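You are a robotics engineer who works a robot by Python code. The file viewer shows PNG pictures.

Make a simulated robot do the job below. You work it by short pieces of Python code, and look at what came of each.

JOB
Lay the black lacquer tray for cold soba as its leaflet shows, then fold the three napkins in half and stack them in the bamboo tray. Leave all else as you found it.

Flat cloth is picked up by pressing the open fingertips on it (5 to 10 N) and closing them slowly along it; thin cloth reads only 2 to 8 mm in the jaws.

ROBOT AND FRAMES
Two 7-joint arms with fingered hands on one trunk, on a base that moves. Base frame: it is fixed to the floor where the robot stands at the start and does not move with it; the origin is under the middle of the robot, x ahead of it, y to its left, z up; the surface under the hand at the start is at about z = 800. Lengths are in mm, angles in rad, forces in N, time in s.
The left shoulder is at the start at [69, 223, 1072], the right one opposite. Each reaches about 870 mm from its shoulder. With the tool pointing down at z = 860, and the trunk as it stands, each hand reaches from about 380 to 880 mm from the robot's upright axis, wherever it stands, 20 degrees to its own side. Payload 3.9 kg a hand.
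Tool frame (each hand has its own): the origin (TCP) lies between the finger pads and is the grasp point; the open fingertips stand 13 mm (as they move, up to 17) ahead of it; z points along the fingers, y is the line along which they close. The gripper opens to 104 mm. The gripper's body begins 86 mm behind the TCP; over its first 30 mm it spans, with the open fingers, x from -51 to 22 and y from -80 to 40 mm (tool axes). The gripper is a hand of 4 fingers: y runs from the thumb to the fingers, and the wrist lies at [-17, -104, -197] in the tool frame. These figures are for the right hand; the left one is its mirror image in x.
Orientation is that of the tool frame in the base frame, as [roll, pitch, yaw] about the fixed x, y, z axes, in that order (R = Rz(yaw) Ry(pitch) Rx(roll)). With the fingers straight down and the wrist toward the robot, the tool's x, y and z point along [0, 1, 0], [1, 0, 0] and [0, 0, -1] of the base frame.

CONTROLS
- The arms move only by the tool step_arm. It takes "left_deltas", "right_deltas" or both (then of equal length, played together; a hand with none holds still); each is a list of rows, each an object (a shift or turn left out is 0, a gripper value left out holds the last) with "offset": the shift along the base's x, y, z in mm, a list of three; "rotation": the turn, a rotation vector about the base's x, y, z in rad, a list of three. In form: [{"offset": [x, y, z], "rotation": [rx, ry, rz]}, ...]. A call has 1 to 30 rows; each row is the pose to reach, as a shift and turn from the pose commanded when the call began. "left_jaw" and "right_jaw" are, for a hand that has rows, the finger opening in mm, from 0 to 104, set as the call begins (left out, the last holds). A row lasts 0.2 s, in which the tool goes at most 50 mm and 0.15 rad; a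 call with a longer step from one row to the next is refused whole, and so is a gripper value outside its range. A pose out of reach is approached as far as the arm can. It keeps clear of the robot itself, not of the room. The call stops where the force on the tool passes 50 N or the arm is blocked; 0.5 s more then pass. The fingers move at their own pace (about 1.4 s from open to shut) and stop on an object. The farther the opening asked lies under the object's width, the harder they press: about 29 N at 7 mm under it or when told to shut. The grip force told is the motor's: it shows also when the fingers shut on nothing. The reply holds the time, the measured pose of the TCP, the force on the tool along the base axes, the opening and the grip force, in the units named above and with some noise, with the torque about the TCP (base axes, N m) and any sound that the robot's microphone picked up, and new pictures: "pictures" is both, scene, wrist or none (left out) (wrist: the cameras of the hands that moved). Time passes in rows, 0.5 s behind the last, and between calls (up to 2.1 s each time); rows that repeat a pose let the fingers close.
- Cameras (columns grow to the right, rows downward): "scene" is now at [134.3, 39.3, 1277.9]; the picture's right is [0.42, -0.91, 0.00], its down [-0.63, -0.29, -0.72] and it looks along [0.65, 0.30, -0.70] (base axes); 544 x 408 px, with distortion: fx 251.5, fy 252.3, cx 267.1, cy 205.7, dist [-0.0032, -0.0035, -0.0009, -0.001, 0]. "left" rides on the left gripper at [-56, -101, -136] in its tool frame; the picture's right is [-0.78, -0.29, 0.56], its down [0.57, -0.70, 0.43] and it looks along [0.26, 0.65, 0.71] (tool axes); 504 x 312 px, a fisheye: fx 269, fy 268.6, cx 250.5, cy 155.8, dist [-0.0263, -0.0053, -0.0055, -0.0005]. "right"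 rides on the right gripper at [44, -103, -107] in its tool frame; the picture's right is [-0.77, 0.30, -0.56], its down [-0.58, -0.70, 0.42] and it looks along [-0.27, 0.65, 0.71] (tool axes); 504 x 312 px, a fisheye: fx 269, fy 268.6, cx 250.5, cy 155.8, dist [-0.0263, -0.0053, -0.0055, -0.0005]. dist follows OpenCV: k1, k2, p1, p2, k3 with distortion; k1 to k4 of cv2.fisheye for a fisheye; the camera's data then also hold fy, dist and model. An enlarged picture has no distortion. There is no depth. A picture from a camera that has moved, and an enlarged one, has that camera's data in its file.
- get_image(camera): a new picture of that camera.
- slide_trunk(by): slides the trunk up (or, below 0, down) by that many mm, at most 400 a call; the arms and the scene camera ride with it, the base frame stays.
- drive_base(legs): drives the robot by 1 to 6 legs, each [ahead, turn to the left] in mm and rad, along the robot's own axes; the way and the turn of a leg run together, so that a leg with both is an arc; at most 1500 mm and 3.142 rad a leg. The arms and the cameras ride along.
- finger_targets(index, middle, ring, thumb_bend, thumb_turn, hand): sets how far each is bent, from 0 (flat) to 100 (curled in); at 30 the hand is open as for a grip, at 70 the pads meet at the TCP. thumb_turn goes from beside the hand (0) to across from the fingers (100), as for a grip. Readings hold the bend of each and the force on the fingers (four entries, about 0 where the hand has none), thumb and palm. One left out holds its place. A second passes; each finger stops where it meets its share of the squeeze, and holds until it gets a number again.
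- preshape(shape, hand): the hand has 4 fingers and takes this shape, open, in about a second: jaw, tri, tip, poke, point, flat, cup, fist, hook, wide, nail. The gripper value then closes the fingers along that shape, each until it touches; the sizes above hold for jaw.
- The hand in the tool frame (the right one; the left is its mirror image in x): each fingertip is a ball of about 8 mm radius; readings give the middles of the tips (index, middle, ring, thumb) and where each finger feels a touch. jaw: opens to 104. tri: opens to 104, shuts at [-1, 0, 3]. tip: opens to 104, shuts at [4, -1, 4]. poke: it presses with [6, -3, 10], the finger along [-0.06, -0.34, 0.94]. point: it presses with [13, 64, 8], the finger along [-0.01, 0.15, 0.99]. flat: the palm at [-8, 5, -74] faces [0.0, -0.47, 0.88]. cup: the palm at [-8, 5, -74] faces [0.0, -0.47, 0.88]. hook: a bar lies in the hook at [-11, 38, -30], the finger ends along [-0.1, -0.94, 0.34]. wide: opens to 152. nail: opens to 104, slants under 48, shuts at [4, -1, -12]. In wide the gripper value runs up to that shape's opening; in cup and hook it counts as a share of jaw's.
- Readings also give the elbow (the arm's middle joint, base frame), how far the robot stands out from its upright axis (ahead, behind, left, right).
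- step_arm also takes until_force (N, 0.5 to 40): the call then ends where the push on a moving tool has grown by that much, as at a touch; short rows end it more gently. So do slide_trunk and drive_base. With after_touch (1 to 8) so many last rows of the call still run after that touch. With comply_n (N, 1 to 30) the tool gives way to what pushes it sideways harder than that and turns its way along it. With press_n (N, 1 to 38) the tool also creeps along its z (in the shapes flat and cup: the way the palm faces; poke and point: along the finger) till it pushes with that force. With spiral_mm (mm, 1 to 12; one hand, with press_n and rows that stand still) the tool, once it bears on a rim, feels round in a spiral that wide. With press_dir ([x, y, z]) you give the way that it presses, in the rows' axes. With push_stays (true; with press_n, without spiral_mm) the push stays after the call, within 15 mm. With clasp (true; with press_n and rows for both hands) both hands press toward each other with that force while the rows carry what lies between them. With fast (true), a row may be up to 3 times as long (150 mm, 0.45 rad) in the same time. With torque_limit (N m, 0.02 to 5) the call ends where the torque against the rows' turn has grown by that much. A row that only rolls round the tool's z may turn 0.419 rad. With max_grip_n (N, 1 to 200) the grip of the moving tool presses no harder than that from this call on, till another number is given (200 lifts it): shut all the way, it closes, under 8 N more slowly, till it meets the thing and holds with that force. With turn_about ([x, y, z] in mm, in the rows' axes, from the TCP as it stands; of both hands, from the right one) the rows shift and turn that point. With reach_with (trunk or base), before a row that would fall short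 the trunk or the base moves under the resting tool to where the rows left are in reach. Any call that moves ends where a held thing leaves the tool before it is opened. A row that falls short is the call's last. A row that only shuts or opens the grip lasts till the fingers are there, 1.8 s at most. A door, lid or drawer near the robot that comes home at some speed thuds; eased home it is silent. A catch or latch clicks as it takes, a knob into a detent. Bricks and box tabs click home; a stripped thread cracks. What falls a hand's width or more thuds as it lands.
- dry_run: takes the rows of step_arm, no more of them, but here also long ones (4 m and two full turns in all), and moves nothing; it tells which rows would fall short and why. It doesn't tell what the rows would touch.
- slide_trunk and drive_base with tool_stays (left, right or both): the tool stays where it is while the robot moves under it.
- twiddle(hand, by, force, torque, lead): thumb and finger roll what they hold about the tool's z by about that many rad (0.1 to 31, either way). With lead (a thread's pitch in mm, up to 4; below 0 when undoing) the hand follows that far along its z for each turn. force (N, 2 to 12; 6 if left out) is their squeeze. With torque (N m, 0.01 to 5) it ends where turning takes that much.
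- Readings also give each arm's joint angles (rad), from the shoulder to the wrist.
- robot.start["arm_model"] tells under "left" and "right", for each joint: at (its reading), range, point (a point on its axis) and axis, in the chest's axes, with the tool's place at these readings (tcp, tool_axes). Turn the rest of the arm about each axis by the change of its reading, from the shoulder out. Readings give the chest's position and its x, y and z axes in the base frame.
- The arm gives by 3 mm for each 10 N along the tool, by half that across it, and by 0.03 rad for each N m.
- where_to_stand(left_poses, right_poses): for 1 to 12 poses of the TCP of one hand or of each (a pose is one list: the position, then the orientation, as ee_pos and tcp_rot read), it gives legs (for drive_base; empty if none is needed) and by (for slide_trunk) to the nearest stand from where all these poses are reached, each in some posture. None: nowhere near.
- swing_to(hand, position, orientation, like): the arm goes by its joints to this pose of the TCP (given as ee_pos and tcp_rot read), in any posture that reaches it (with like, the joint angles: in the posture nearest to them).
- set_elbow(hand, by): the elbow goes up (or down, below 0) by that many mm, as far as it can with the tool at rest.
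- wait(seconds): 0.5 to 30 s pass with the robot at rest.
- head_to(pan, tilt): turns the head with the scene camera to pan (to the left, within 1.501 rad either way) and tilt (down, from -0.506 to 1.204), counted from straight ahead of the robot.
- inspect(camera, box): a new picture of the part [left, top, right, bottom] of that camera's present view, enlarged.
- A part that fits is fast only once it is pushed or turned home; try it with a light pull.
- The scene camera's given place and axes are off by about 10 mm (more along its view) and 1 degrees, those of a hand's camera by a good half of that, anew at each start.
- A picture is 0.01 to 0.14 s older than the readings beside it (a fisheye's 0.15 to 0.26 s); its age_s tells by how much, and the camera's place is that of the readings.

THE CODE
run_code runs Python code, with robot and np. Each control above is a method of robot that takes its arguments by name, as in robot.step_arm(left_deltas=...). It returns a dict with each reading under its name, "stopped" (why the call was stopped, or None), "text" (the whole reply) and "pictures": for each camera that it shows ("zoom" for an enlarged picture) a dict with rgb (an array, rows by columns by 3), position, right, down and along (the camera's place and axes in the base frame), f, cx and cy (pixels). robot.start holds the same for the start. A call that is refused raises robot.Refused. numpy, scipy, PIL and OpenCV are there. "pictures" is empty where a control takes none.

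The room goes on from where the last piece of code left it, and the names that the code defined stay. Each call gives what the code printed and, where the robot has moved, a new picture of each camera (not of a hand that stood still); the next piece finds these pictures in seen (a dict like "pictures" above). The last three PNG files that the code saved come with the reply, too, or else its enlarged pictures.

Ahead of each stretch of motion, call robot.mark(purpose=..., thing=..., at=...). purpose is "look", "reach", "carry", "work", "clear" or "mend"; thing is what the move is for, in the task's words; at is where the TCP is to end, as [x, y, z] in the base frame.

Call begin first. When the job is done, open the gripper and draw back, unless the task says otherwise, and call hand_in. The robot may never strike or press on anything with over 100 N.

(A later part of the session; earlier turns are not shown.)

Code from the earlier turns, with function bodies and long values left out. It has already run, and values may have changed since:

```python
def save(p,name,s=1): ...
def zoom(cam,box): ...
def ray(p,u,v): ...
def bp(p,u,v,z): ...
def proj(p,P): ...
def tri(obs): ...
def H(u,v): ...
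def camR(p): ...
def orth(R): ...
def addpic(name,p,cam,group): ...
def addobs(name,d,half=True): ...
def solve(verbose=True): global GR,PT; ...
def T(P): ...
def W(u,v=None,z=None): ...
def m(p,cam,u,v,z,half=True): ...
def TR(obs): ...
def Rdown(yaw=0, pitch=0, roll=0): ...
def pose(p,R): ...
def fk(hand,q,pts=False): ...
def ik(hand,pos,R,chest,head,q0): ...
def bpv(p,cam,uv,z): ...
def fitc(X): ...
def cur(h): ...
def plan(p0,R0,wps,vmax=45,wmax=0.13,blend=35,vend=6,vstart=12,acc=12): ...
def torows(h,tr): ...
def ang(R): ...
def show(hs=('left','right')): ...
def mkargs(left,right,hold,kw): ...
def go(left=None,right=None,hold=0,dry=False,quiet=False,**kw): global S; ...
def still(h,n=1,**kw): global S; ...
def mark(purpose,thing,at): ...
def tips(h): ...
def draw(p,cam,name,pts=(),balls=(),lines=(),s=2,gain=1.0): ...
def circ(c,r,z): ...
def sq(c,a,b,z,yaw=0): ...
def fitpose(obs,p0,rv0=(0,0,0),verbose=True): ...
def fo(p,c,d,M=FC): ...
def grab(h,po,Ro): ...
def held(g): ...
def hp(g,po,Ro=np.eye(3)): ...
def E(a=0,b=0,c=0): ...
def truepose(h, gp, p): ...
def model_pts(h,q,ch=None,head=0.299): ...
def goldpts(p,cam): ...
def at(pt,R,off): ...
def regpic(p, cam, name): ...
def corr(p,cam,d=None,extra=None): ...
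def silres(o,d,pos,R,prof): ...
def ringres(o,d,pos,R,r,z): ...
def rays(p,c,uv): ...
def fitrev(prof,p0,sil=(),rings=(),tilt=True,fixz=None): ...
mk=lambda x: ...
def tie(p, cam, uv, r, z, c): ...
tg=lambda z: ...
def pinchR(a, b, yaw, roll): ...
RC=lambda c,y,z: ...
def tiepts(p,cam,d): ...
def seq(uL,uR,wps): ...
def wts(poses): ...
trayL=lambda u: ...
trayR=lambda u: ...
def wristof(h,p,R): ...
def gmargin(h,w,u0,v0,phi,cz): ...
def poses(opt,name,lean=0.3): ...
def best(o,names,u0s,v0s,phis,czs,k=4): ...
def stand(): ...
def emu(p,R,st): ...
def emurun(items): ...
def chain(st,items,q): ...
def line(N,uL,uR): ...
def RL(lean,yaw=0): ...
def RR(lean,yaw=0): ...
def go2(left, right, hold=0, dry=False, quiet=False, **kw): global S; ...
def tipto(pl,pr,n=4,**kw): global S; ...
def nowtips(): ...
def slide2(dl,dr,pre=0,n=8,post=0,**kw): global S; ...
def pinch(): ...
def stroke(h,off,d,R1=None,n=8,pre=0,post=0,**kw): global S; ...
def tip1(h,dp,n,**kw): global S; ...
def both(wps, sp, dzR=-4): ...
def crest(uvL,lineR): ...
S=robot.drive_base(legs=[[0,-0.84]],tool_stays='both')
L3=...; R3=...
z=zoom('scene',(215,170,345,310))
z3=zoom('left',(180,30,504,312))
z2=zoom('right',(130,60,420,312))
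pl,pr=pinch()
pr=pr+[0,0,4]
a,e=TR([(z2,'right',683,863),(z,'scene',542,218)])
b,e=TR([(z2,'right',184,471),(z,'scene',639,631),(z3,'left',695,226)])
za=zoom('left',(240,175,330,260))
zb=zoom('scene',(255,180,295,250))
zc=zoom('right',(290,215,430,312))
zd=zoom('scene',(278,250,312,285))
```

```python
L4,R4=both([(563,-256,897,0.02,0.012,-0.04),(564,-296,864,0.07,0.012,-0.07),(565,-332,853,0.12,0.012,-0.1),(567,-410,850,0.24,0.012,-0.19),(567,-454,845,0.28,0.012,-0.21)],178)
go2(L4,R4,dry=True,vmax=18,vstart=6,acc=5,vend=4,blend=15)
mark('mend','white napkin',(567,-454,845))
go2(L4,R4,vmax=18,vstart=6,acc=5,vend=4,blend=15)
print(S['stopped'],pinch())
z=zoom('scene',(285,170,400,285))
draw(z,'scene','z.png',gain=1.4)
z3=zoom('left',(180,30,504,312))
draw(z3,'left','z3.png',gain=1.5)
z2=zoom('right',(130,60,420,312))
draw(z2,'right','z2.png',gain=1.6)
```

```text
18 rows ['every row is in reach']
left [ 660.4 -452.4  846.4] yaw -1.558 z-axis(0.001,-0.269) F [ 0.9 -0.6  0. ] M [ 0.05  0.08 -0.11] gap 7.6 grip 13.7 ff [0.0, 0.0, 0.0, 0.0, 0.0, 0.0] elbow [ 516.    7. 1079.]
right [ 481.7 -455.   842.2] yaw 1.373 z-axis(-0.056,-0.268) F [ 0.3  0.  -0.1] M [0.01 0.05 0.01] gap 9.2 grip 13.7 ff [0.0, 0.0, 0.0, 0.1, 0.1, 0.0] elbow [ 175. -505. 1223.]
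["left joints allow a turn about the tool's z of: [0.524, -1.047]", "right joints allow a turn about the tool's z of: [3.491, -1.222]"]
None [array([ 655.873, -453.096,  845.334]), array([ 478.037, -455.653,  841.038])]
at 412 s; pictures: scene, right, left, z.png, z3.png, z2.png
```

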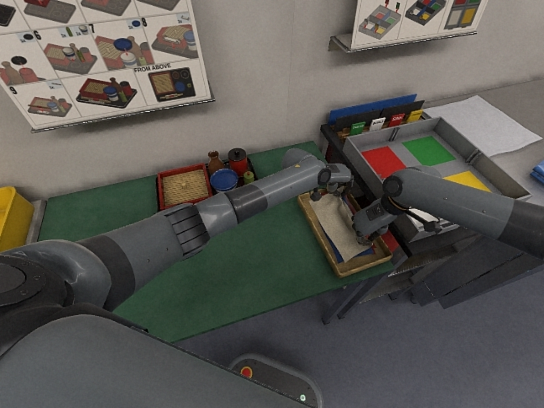

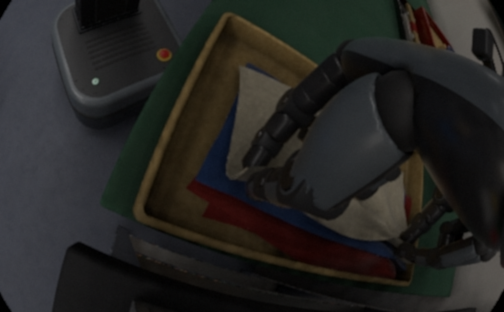

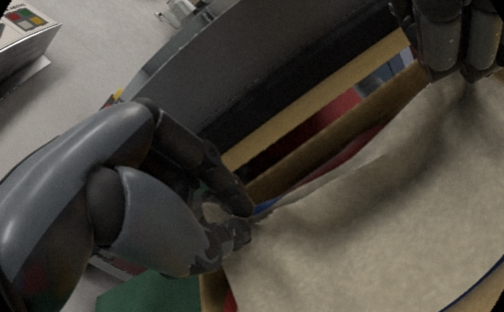

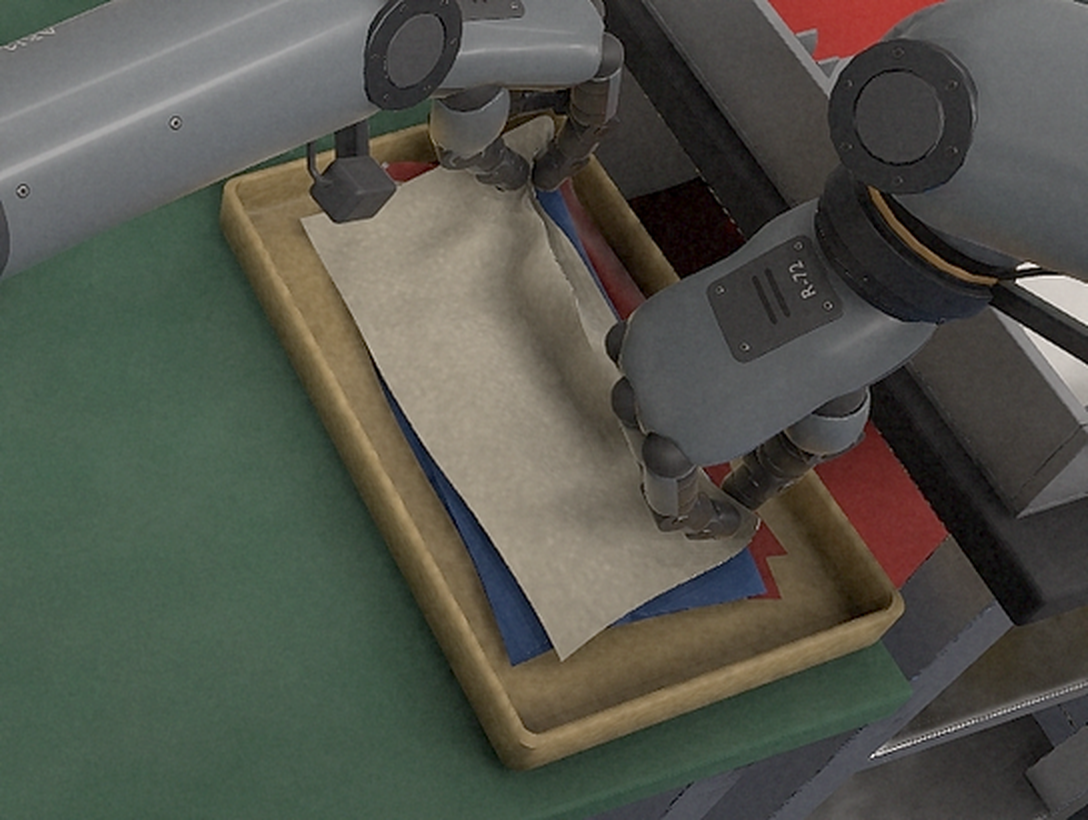

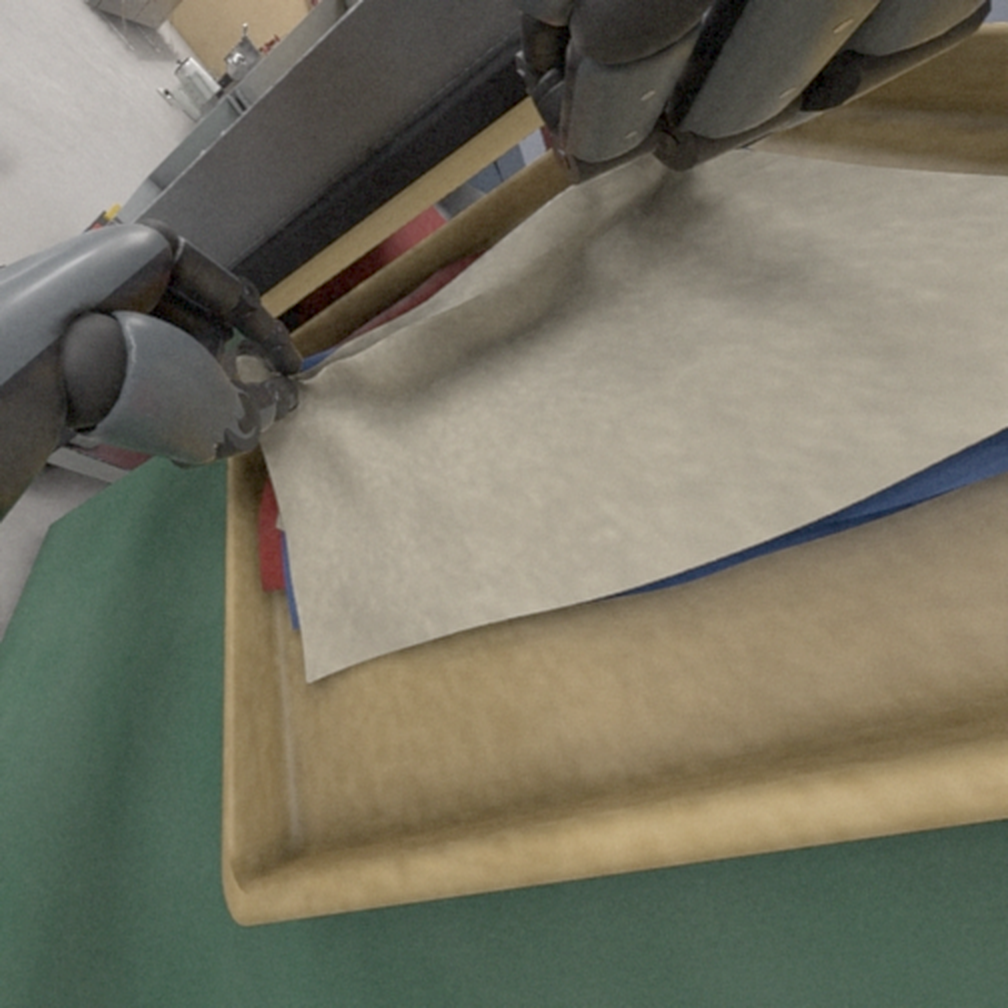

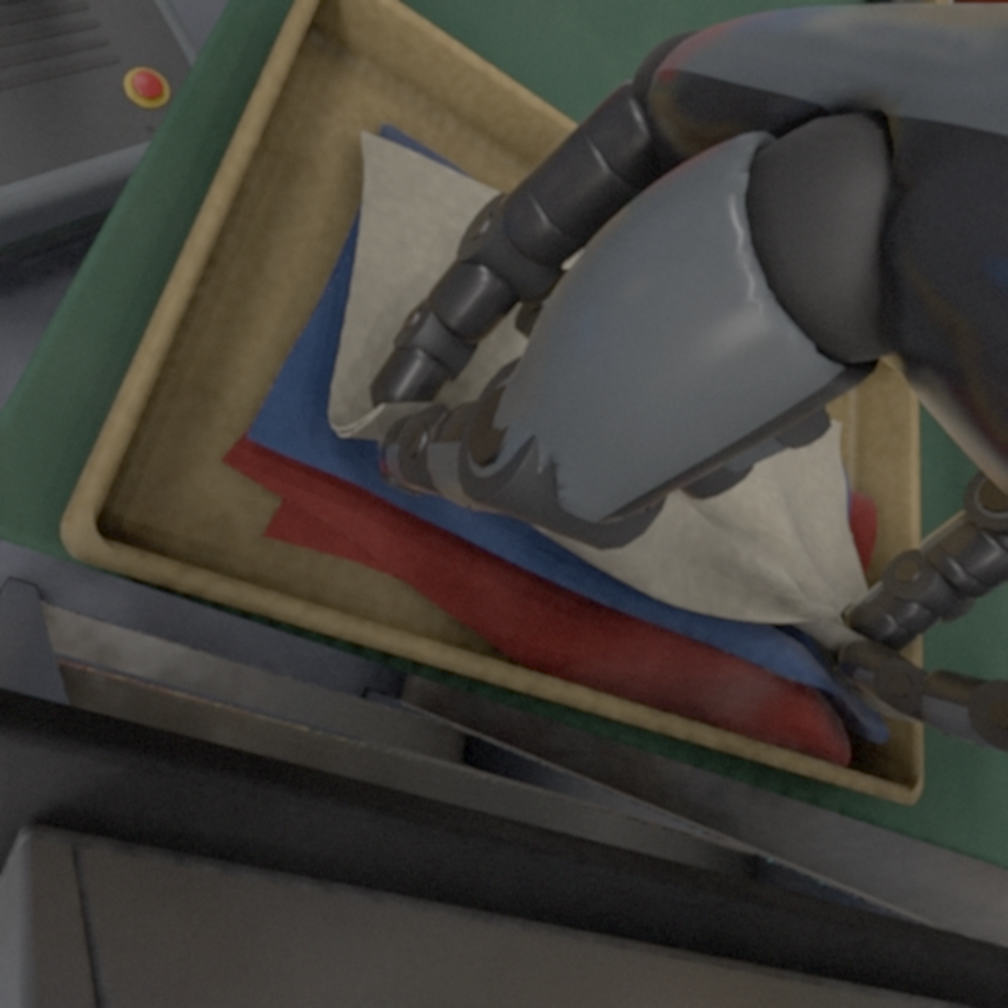

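```python
print('tip',m(z3,'left',277,527,810),'top corner',m(z3,'left',308,682,809))
# cart edge and box wall as the head camera sees them
for px,py,zz in ((600,30,871),(745,235,871),(885,375,871),(1045,615,860)):
    print(m(z,'scene',px,py,zz))
L5,R5=both([(567,-452,890,0.28,0.02,-0.21),(566,-462,932,0.28,0.024,-0.21),(566,-490,947,0.28,0.024,-0.21)],178)
go2(L5,R5,dry=True,vmax=18,vstart=6,acc=5,vend=4,blend=15)
L6,R6=both([(567,-452,890,0.28,0.02,-0.21),(566,-490,947,0.28,0.024,-0.21),(566,-492,922,0.28,0.024,-0.21),(566,-445,910,0.28,0.02,-0.21),(566,-405,882,0.28,0.01,-0.21),(566,-378,845,0.28,0.0,-0.21)],178)
go2(L6,R6,dry=True,vmax=18,vstart=6,acc=5,vend=4,blend=10)
draw(z,'scene','z.png',gain=1.4,lines=[[(u,-512,871) for u in (400,500,600,700,760)],[(u,-532,930) for u in (432,500,600,700)],[(u,-532,871) for u in (432,500,600,700)]])
```

```text
tip [ 694.8 -405.7  810. ] top corner [ 687.1 -357.   809. ]
[ 701.8 -507.7  871. ]
[ 578.7 -508.   871. ]
[ 500.9 -523.7  871. ]
[ 397.  -527.3  860. ]
10 rows ['every row is in reach']
19 rows ['every row is in reach']
at 415 s; pictures: scene, z.png
```

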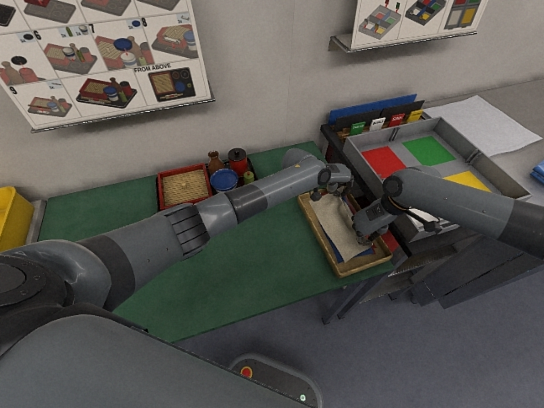

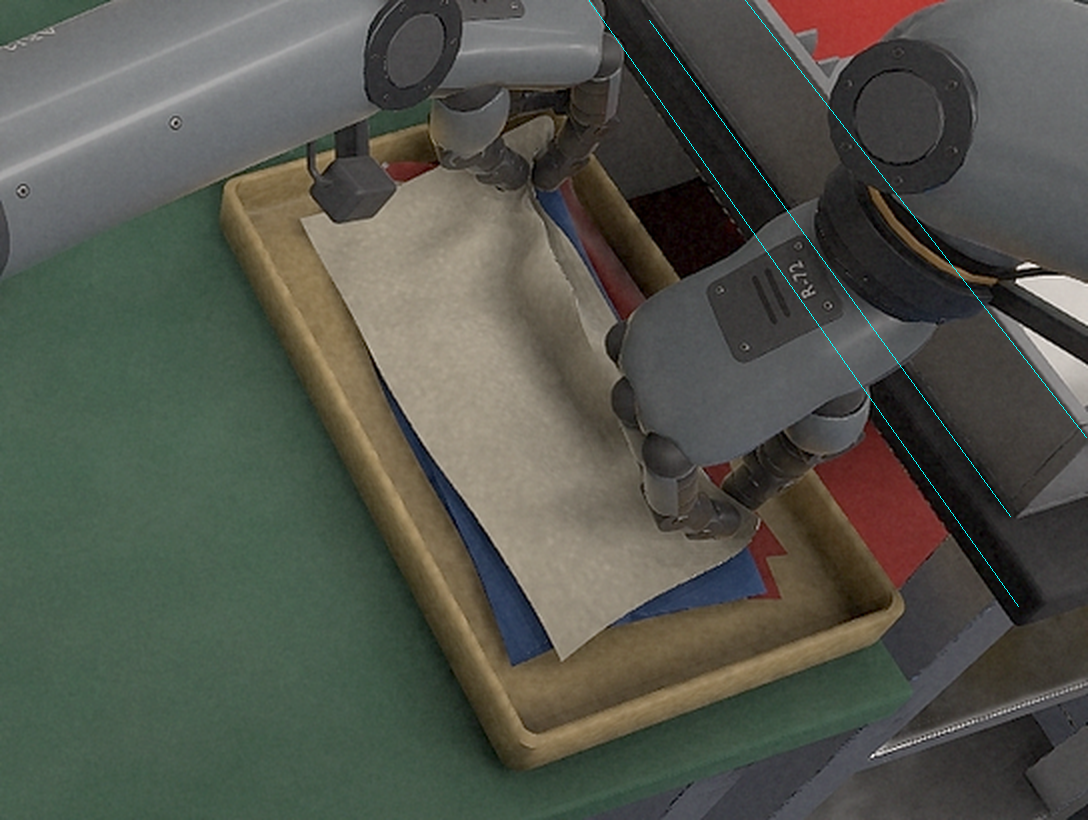

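```python
mark('mend','white napkin',(566,-490,947))
go2(L5,R5,vmax=18,vstart=6,acc=5,vend=4,blend=15)
print(S['stopped'],pinch())
z=zoom('scene',(285,160,410,285))
draw(z,'scene','z.png',gain=1.4)
z3=zoom('left',(180,30,504,312))
draw(z3,'left','z3.png',gain=1.5)
z2=zoom('right',(130,60,420,312))
draw(z2,'right','z2.png',gain=1.6)
```

```text
left [ 659.3 -486.9  948.4] yaw -1.551 z-axis(0.007,-0.279) F [ 0.6 -0.5 -0.4] M [ 0.01  0.05 -0.09] gap 7.6 grip 13.9 ff [0.0, 0.0, 0.0, 0.0, 0.0, 0.0] elbow [ 532.  -10. 1103.]
right [ 480.  -491.3  944.5] yaw 1.381 z-axis(-0.052,-0.269) F [ 0.1 -0.  -0.1] M [0.02 0.01 0.  ] gap 9.2 grip 13.8 ff [0.1, 0.0, 0.0, 0.0, 0.0, 0.1] elbow [ 153. -520. 1272.]
["left joints allow a turn about the tool's z of: [0.698, -1.571]", "right joints allow a turn about the tool's z of: [3.316, -1.396]"]
None [array([ 654.805, -487.647,  947.322]), array([ 476.314, -491.978,  943.331])]
at 421 s; pictures: scene, right, left, z.png, z3.png, z2.png
```

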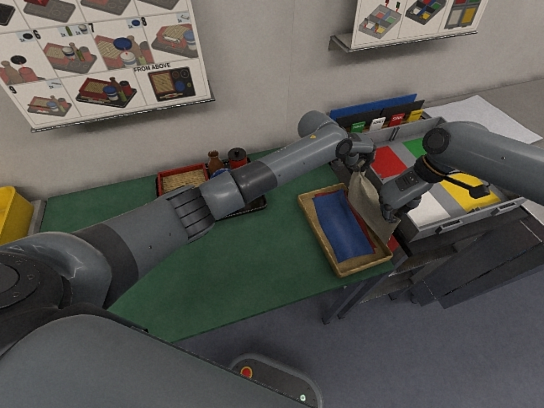

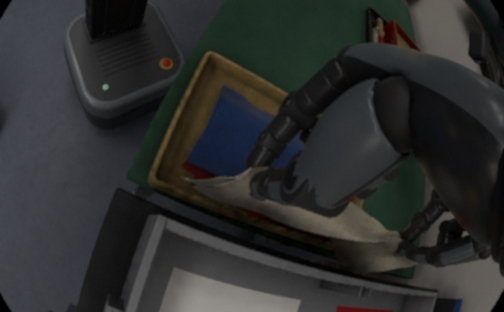

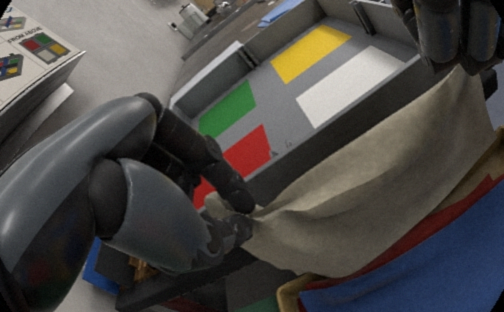

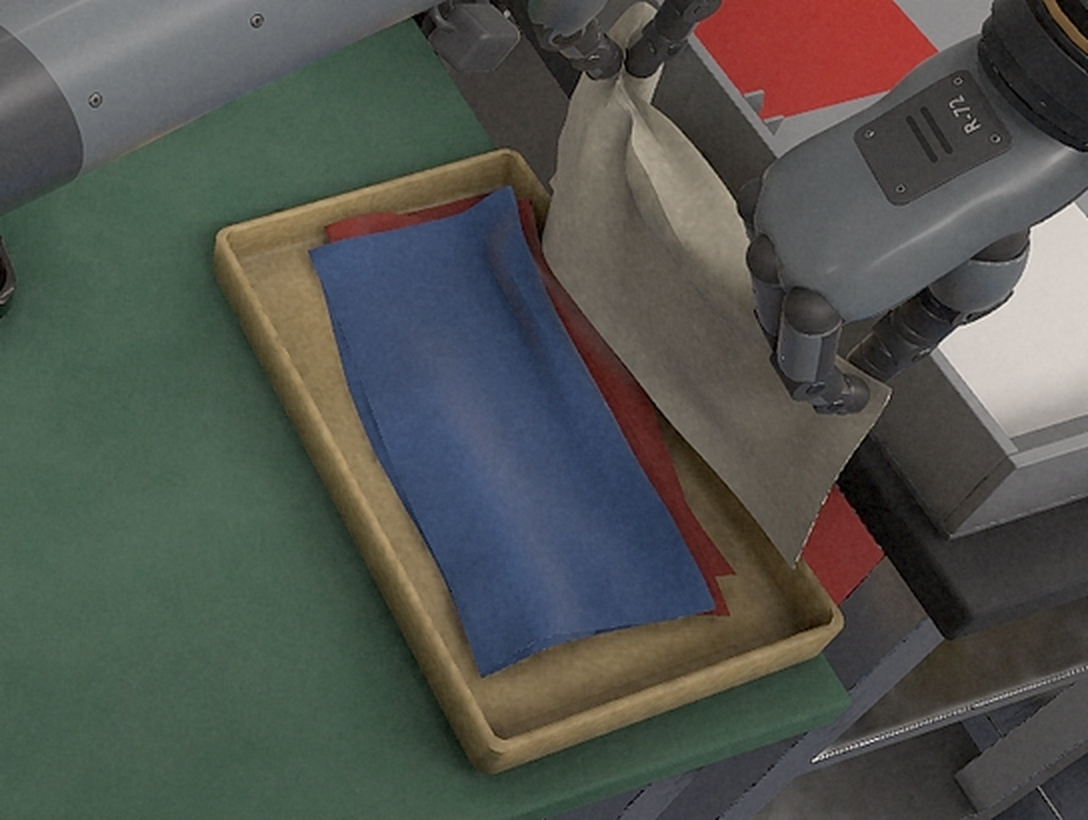

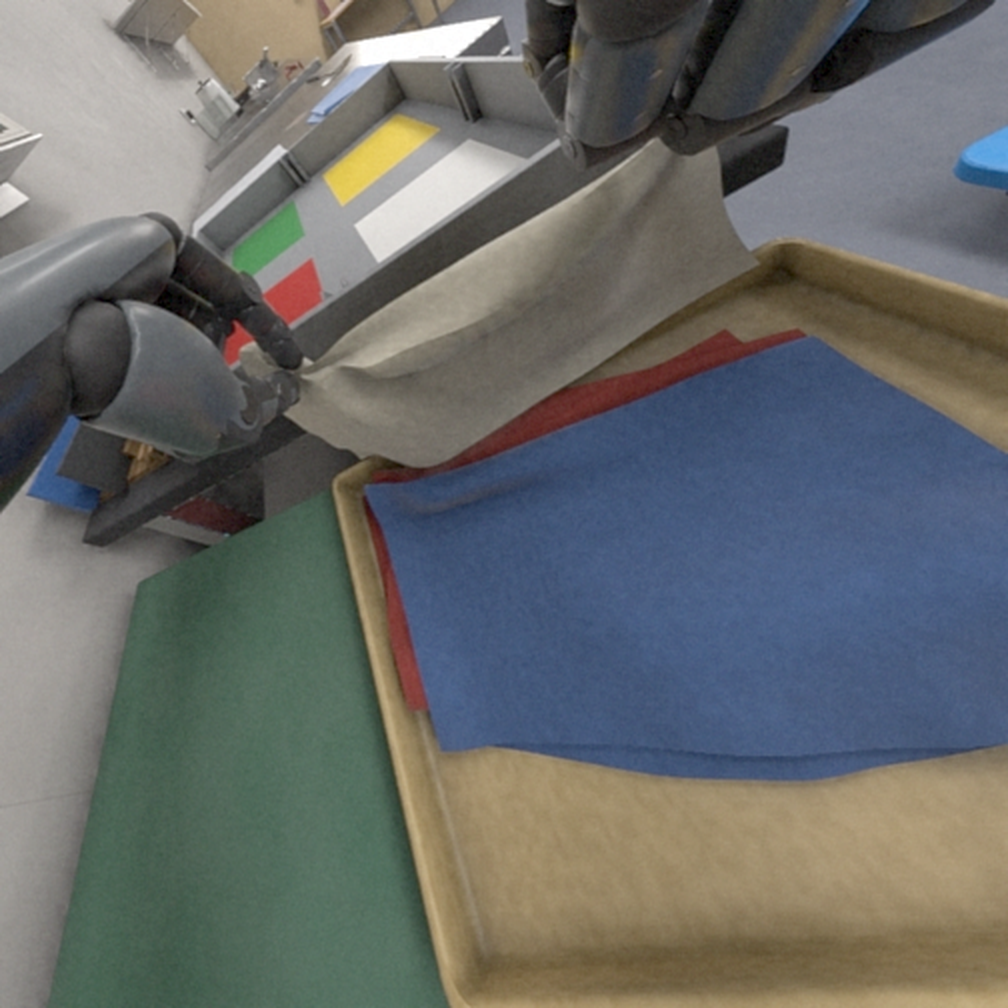

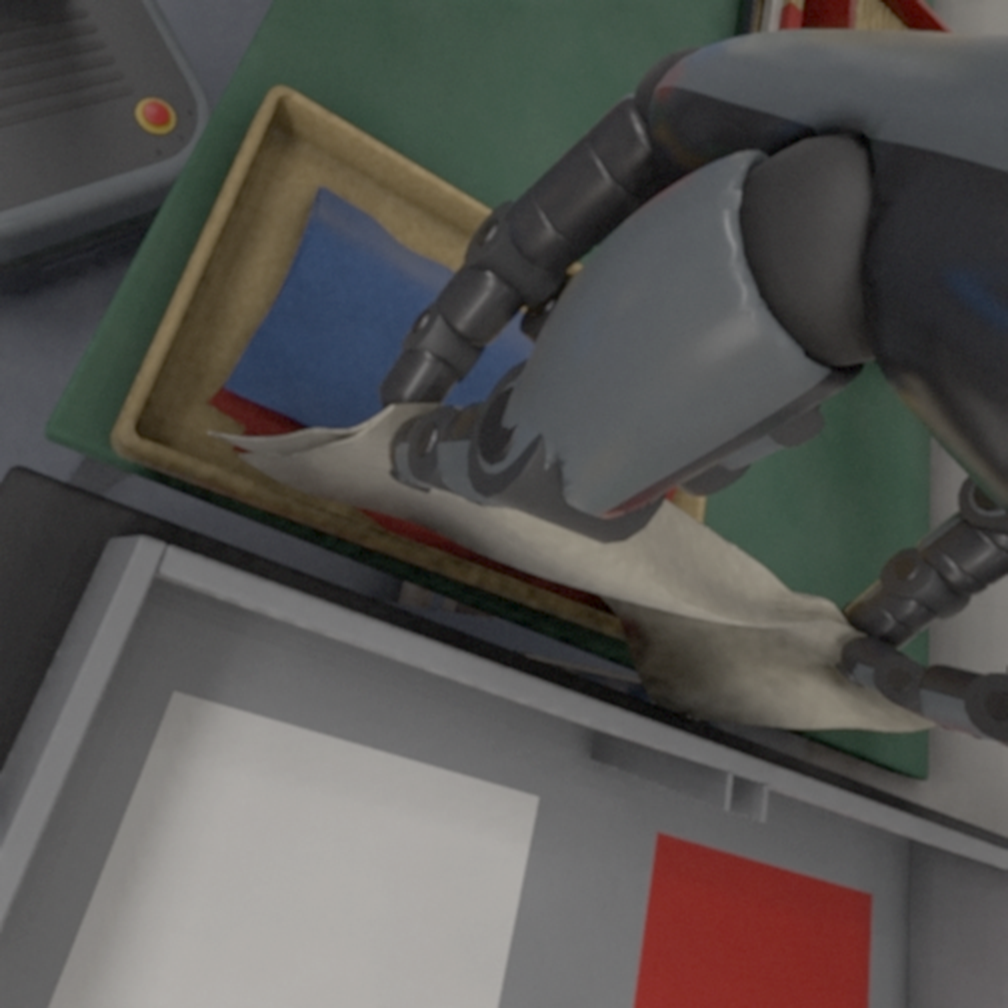

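```python
print('near',TR([(z,'scene',795,568),(z3,'left',758,264),(z2,'right',208,432)]))
print('far',TR([(z,'scene',552,181),(z3,'left',361,458)]))
print('bulge',TR([(z,'scene',544,255),(z3,'left',428,468)]))
for px,py in ((600,335),(660,412),(730,485)):
    print([m(z,'scene',px,py,zz) for zz in (835,842)])
```

```text
near (array([ 448.4, -489. ,  837.2]), [1.9, 1.4, 1.6])
far (array([ 681. , -499.2,  828.1]), [2.9, 2.9])
bulge (array([ 638.9, -472.7,  829.3]), [1.8, 1.8])
[array([ 584.4, -473.1,  835. ]), array([ 580.7, -468.7,  842. ])]
[array([ 538. , -477.5,  835. ]), array([ 534.8, -473.1,  842. ])]
[array([ 495., -487.,  835.]), array([ 492.3, -482.5,  842. ])]
at 421 s; pictures: none, as the robot has not moved
```

```python
L6,R6=both([(566,-491,925,0.28,0.024,-0.21),(566,-446,911,0.28,0.02,-0.21),(566,-406,883,0.28,0.01,-0.21),(566,-378,846,0.28,0.0,-0.21)],178)
go2(L6,R6,dry=True,vmax=14,vstart=6,acc=4,vend=4,blend=10)
mark('carry','white napkin',(566,-378,846))
go2(L6,R6,vmax=14,vstart=6,acc=4,vend=4,blend=10)
print(S['stopped'],pinch())
z=zoom('scene',(285,170,400,285))
draw(z,'scene','z.png',gain=1.4)
z3=zoom('left',(180,30,504,312))
draw(z3,'left','z3.png',gain=1.5)
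z2=zoom('right',(110,60,420,312))
draw(z2,'right','z2.png',gain=1.6)
```

```text
14 rows ['every row is in reach']
left [ 659.2 -377.5  846.6] yaw -1.568 z-axis(-0.000,-0.279) F [ 0.6 -0.8  0.1] M [ 0.08  0.05 -0.09] gap 7.6 grip 14.2 ff [0.0, 0.1, 0.0, 0.0, 0.0, 0.0] elbow [ 517.   88. 1055.]
right [ 480.8 -377.5  842.8] yaw 1.363 z-axis(-0.056,-0.273) F [ 0.2 -0.5  0.2] M [0.06 0.02 0.  ] gap 9.2 grip 13.7 ff [0.0, 0.0, 0.1, 0.0, 0.0, 0.1] elbow [ 185. -501. 1226.]
["left joints allow a turn about the tool's z of: [1.222, -1.047]", "right joints allow a turn about the tool's z of: [3.316, -1.396]"]
None [array([ 654.721, -378.127,  845.536]), array([ 477.047, -378.12 ,  841.631])]
at 429 s; pictures: scene, right, left, z.png, z3.png, z2.png
```

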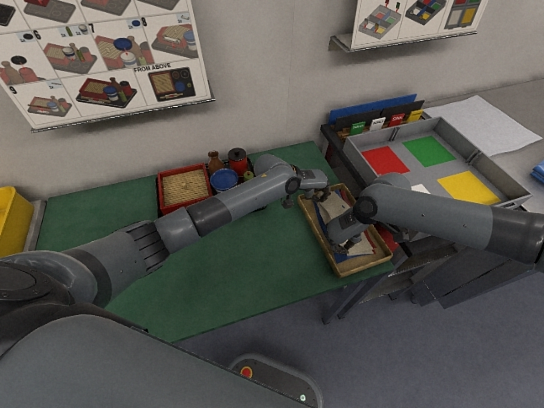

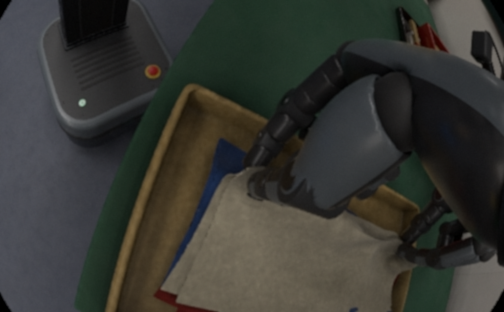

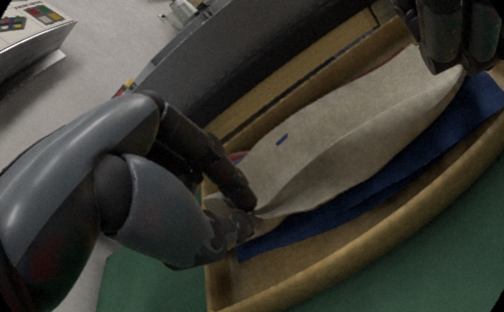

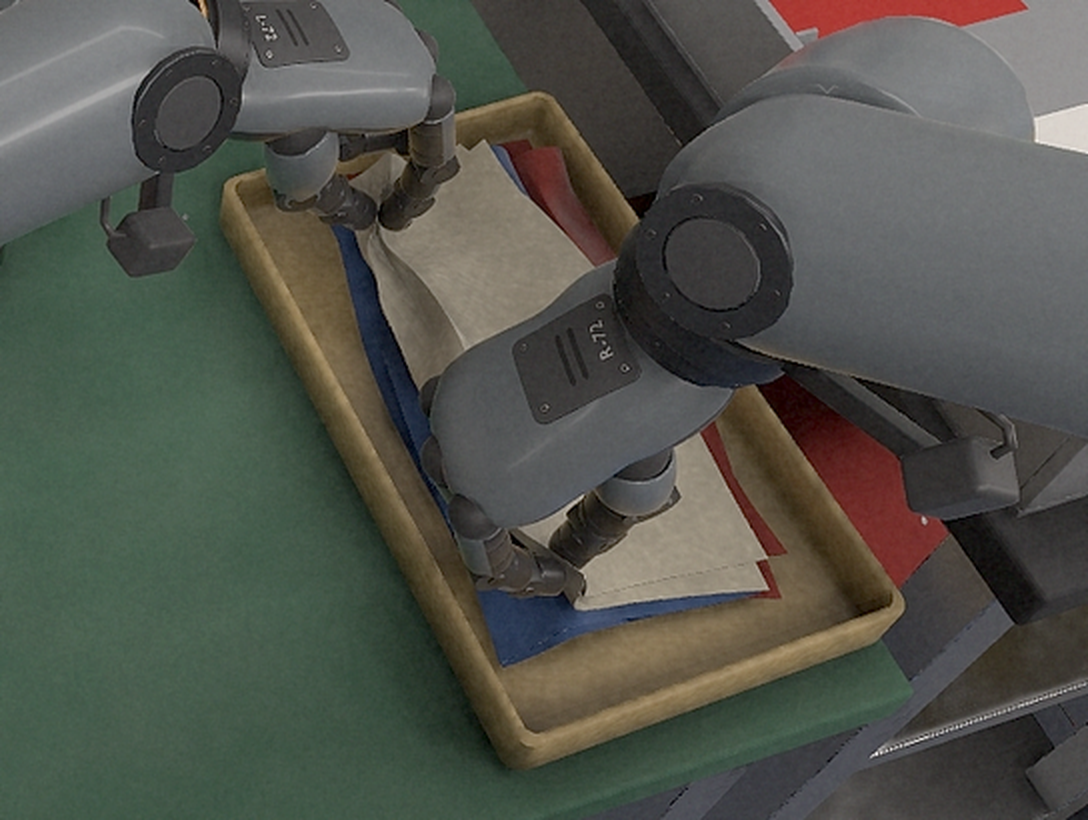

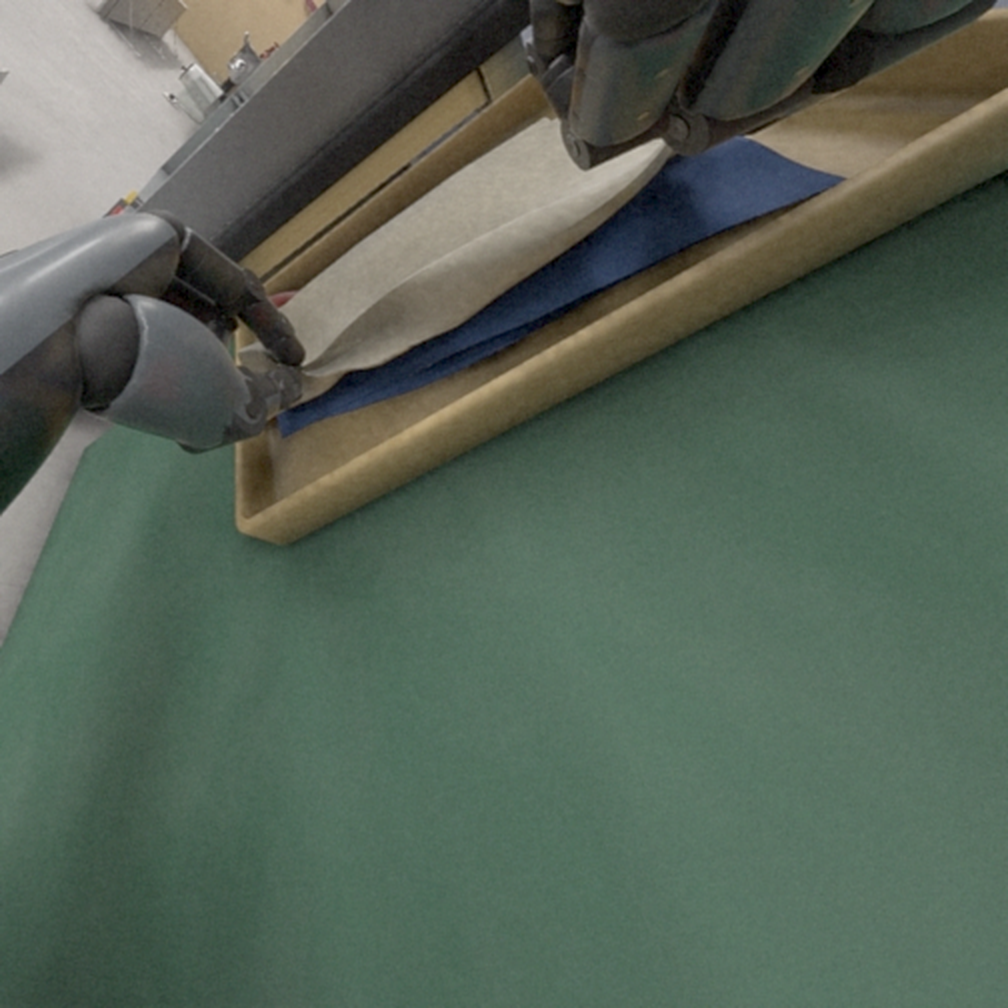

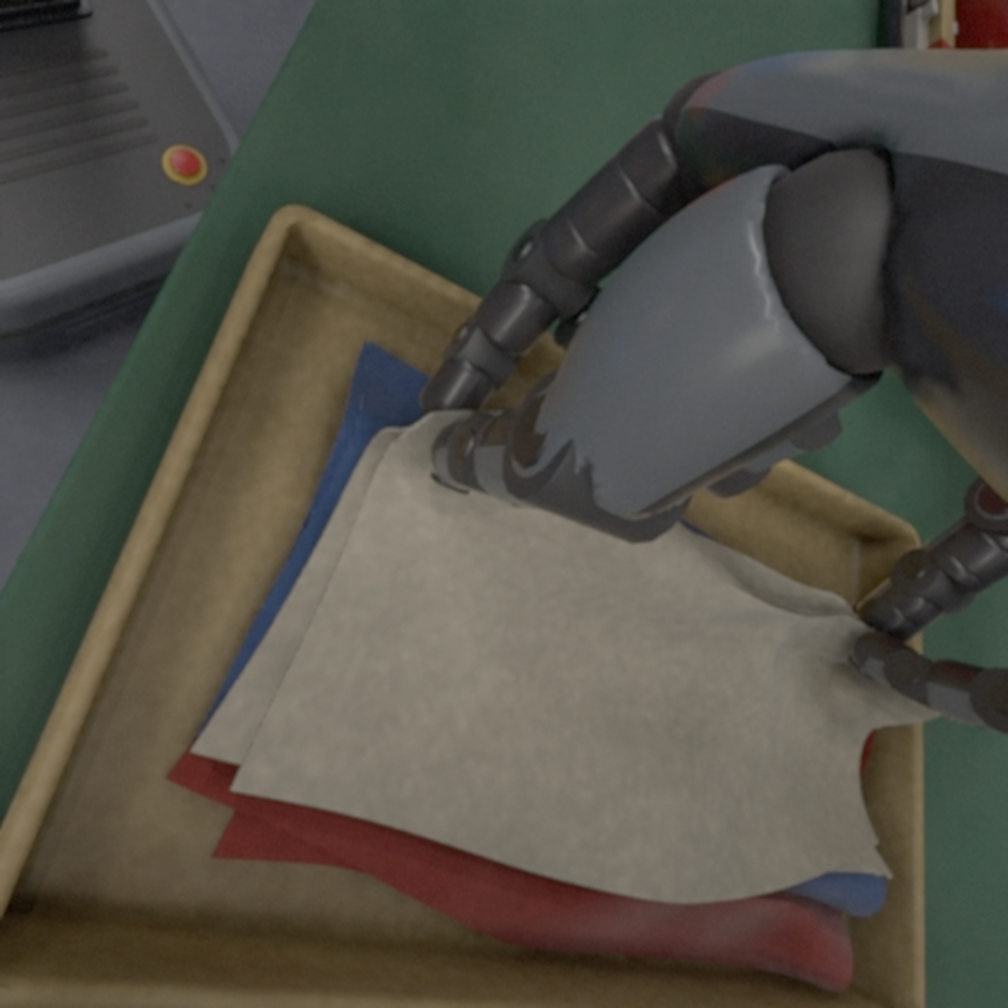

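```python
for nm,px in (('near low',(192,752)),('near top',(232,790))): print(nm,m(z2,'right',*px,813))
for nm,px in (('far a',(880,846)),('far b',(892,877))): print(nm,m(z2,'right',*px,820))
mark('clear','white napkin',(566,-372,844))
slide2((0,6,-2),(0,6,-2),n=2,post=3,left_jaw=18,right_jaw=18)
(pl_,Rl_),(pr_,Rr_)=cur('left'),cur('right')
Lw=[(pl_+[0,7,18],Rl_),(pl_+[0,18,62],Rl_)]; Rw=[(pr_+[0,7,18],Rr_),(pr_+[0,16,62],Rr_)]
mark('clear','white napkin',(566,-355,906))
go2(Lw,Rw,vmax=16,vstart=6,acc=5,vend=6,blend=8)
z=zoom('scene',(285,170,400,285))
draw(z,'scene','z.png',gain=1.4)
z3=zoom('left',(180,30,504,312))
draw(z3,'left','z3.png',gain=1.5)
z2=zoom('right',(110,60,420,312))
draw(z2,'right','z2.png',gain=1.6)
```

```text
near low [ 449.1 -465.8  813. ]
near top [ 461.  -471.5  813. ]
far a [ 694.3 -448.9  820. ]
far b [ 701.8 -457.6  820. ]
left [ 659.  -371.3  844.9] yaw -1.568 z-axis(-0.000,-0.279) F [ 0.9 -0.6 -0.4] M [ 0.    0.08 -0.11] gap 16.1 grip 0.1 ff [0.0, 0.1, 0.0, 0.0, 0.0, 0.1] elbow [ 517.   94. 1054.]
right [ 481.1 -370.8  840.8] yaw 1.363 z-axis(-0.056,-0.273) F [ 0.2 -0.5  0. ] M [0.08 0.02 0.  ] gap 17.0 grip 0.1 ff [0.0, 0.1, 0.0, 0.0, 0.0, 0.1] elbow [ 186. -501. 1224.]
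["left joints allow a turn about the tool's z of: [1.222, -1.047]", "right joints allow a turn about the tool's z of: [3.316, -1.396]"]
left [ 659.  -353.7  907.1] yaw -1.568 z-axis(-0.000,-0.277) F [ 0.5 -0.6 -0.4] M [ 0.01  0.05 -0.08] gap 16.3 grip 0.0 ff [0.0, 0.1, 0.1, 0.0, 0.0, 0.0] elbow [ 527.  121. 1062.]
right [ 480.9 -355.3  903.3] yaw 1.364 z-axis(-0.054,-0.273) F [ 0.3 -0.3 -0.1] M [0.05 0.05 0.  ] gap 17.0 grip 0.1 ff [0.0, 0.0, 0.0, 0.0, 0.0, 0.0] elbow [ 179. -509. 1258.]
["left joints allow a turn about the tool's z of: [2.793, -1.396]", "right joints allow a turn about the tool's z of: [2.618, -1.396]"]
at 432 s; pictures: scene, right, left, z.png, z3.png, z2.png
```

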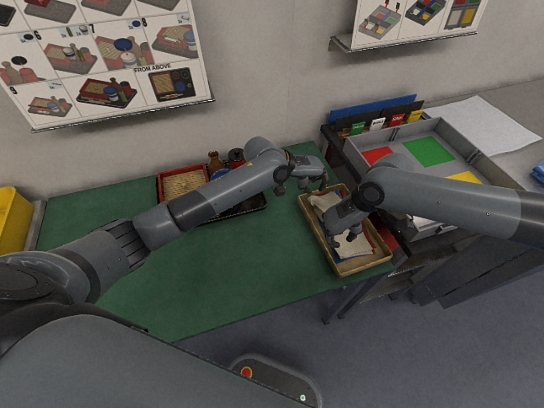

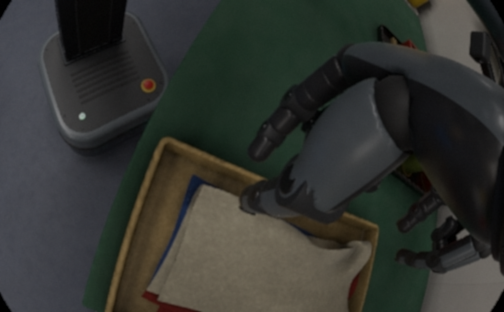

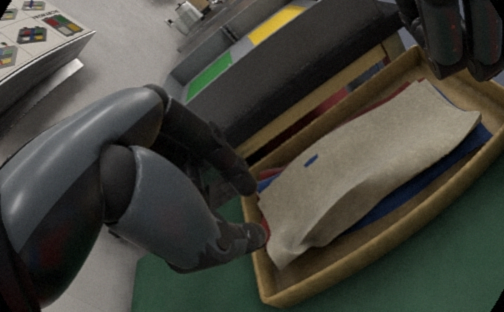

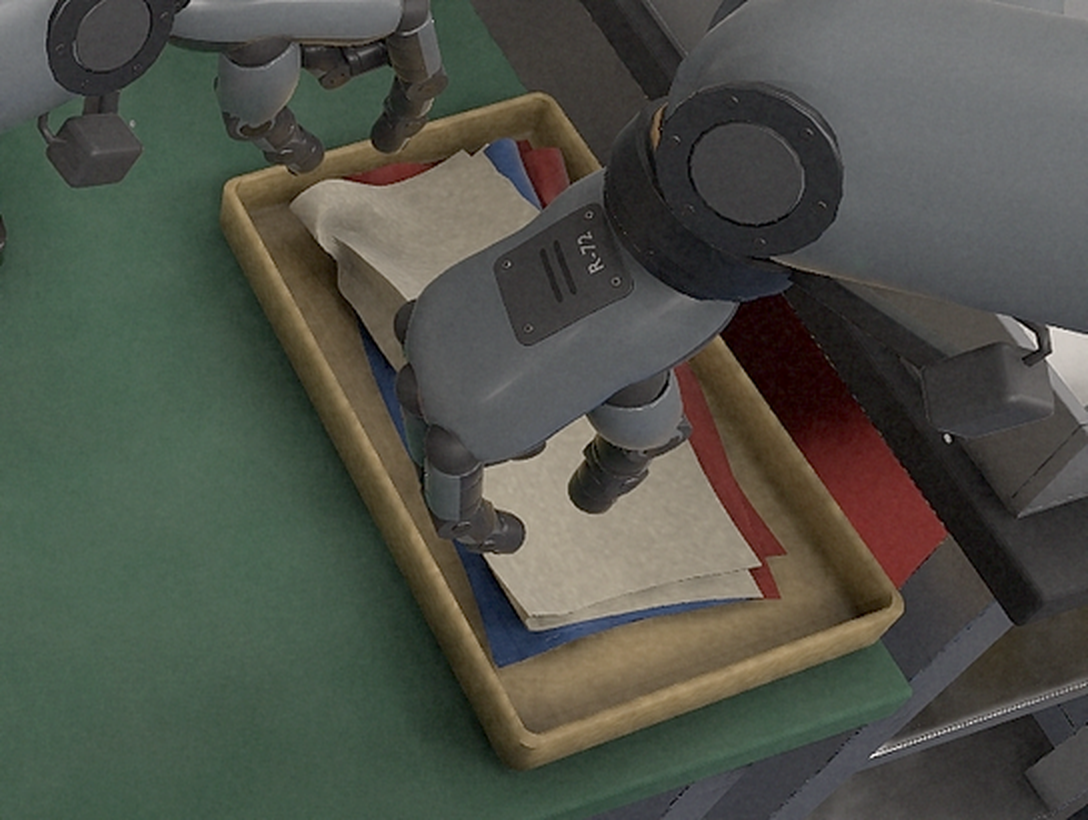

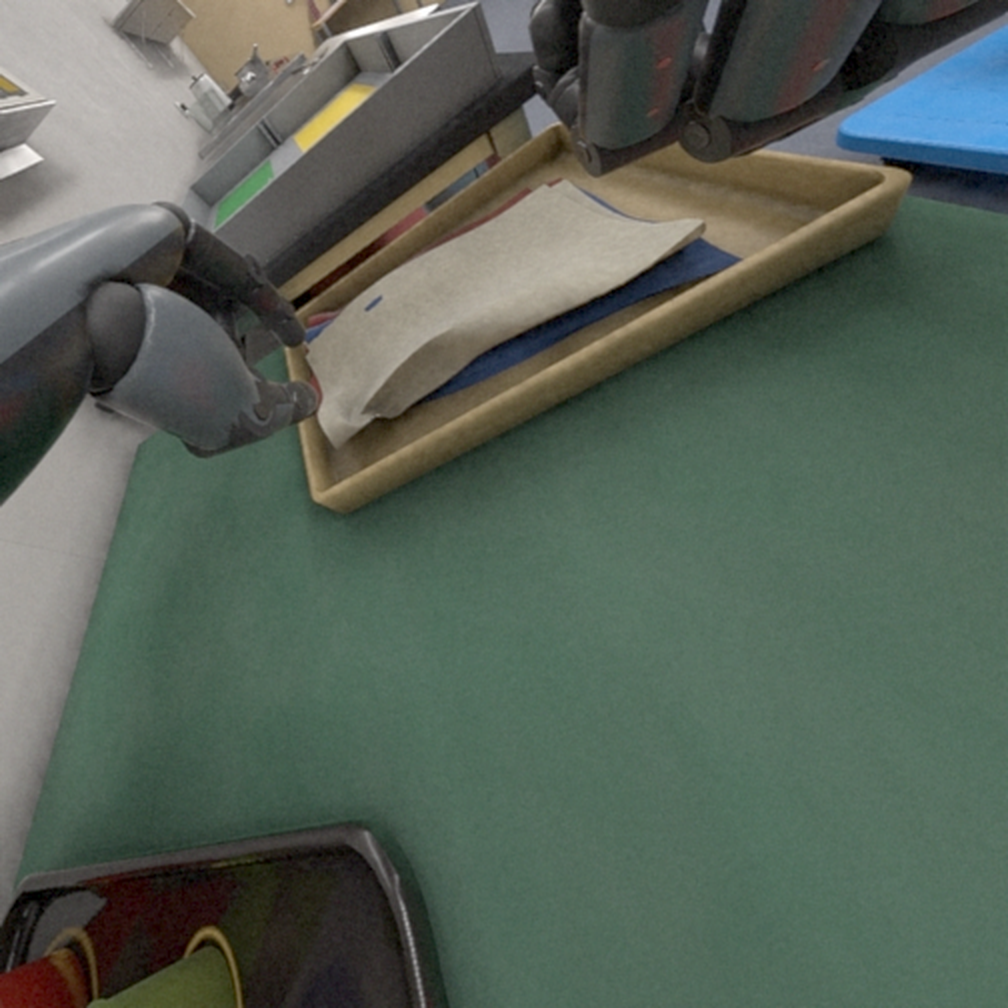

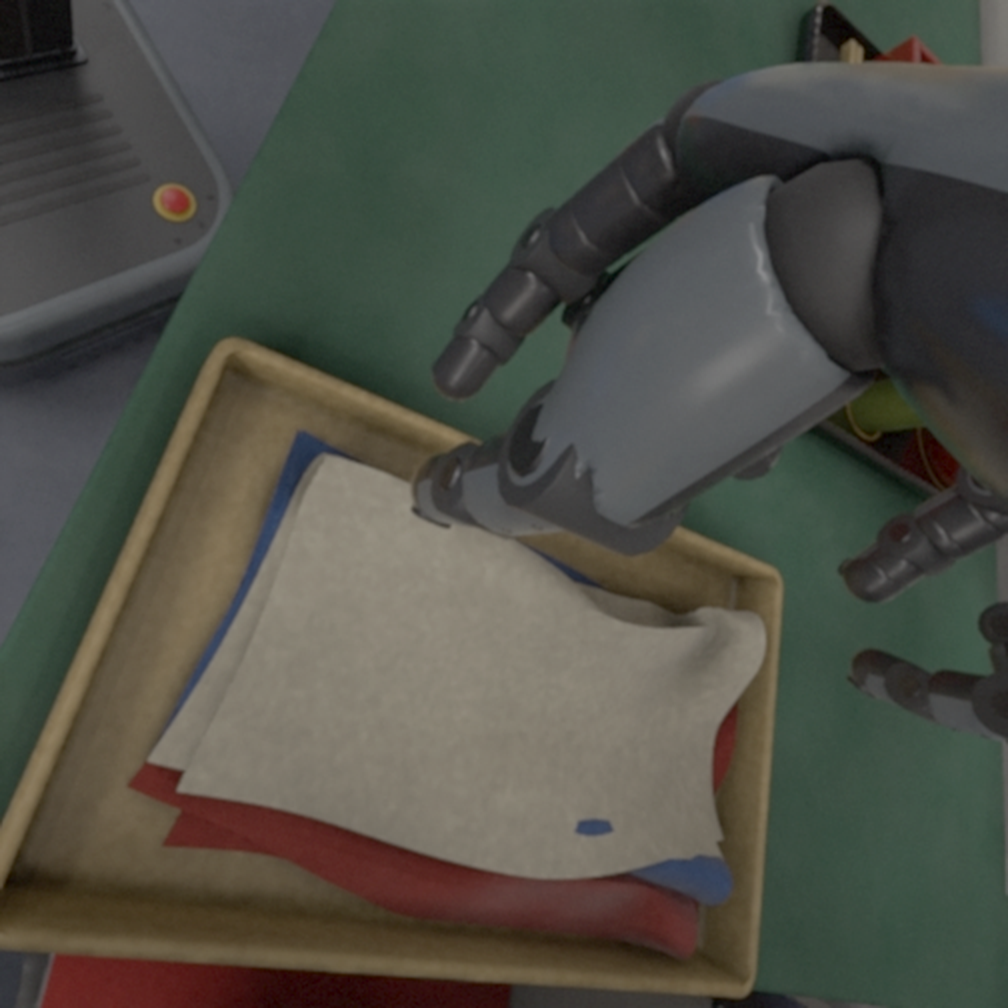

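```python
print('fold far end',TR([(z,'scene',290,207),(z3,'left',337,447)]))
print('fold near end',TR([(z,'scene',530,622),(z3,'left',703,226),(z2,'right',320,456)]))
za=zoom('left',(235,130,345,265)); draw(za,'left','za.png',gain=1.5)
zb=zoom('scene',(300,182,350,228)); draw(zb,'scene','zb.png',gain=1.4)
zc=zoom('right',(285,215,385,312)); draw(zc,'right','zc.png',gain=1.7)
```

```text
fold far end (array([ 684.7, -353.4,  820.9]), [0.1, 0.1])
fold near end (array([ 463.3, -359.7,  825.7]), [1.2, 0.9, 1.0])
at 432 s; pictures: za.png, zb.png, zc.png
```

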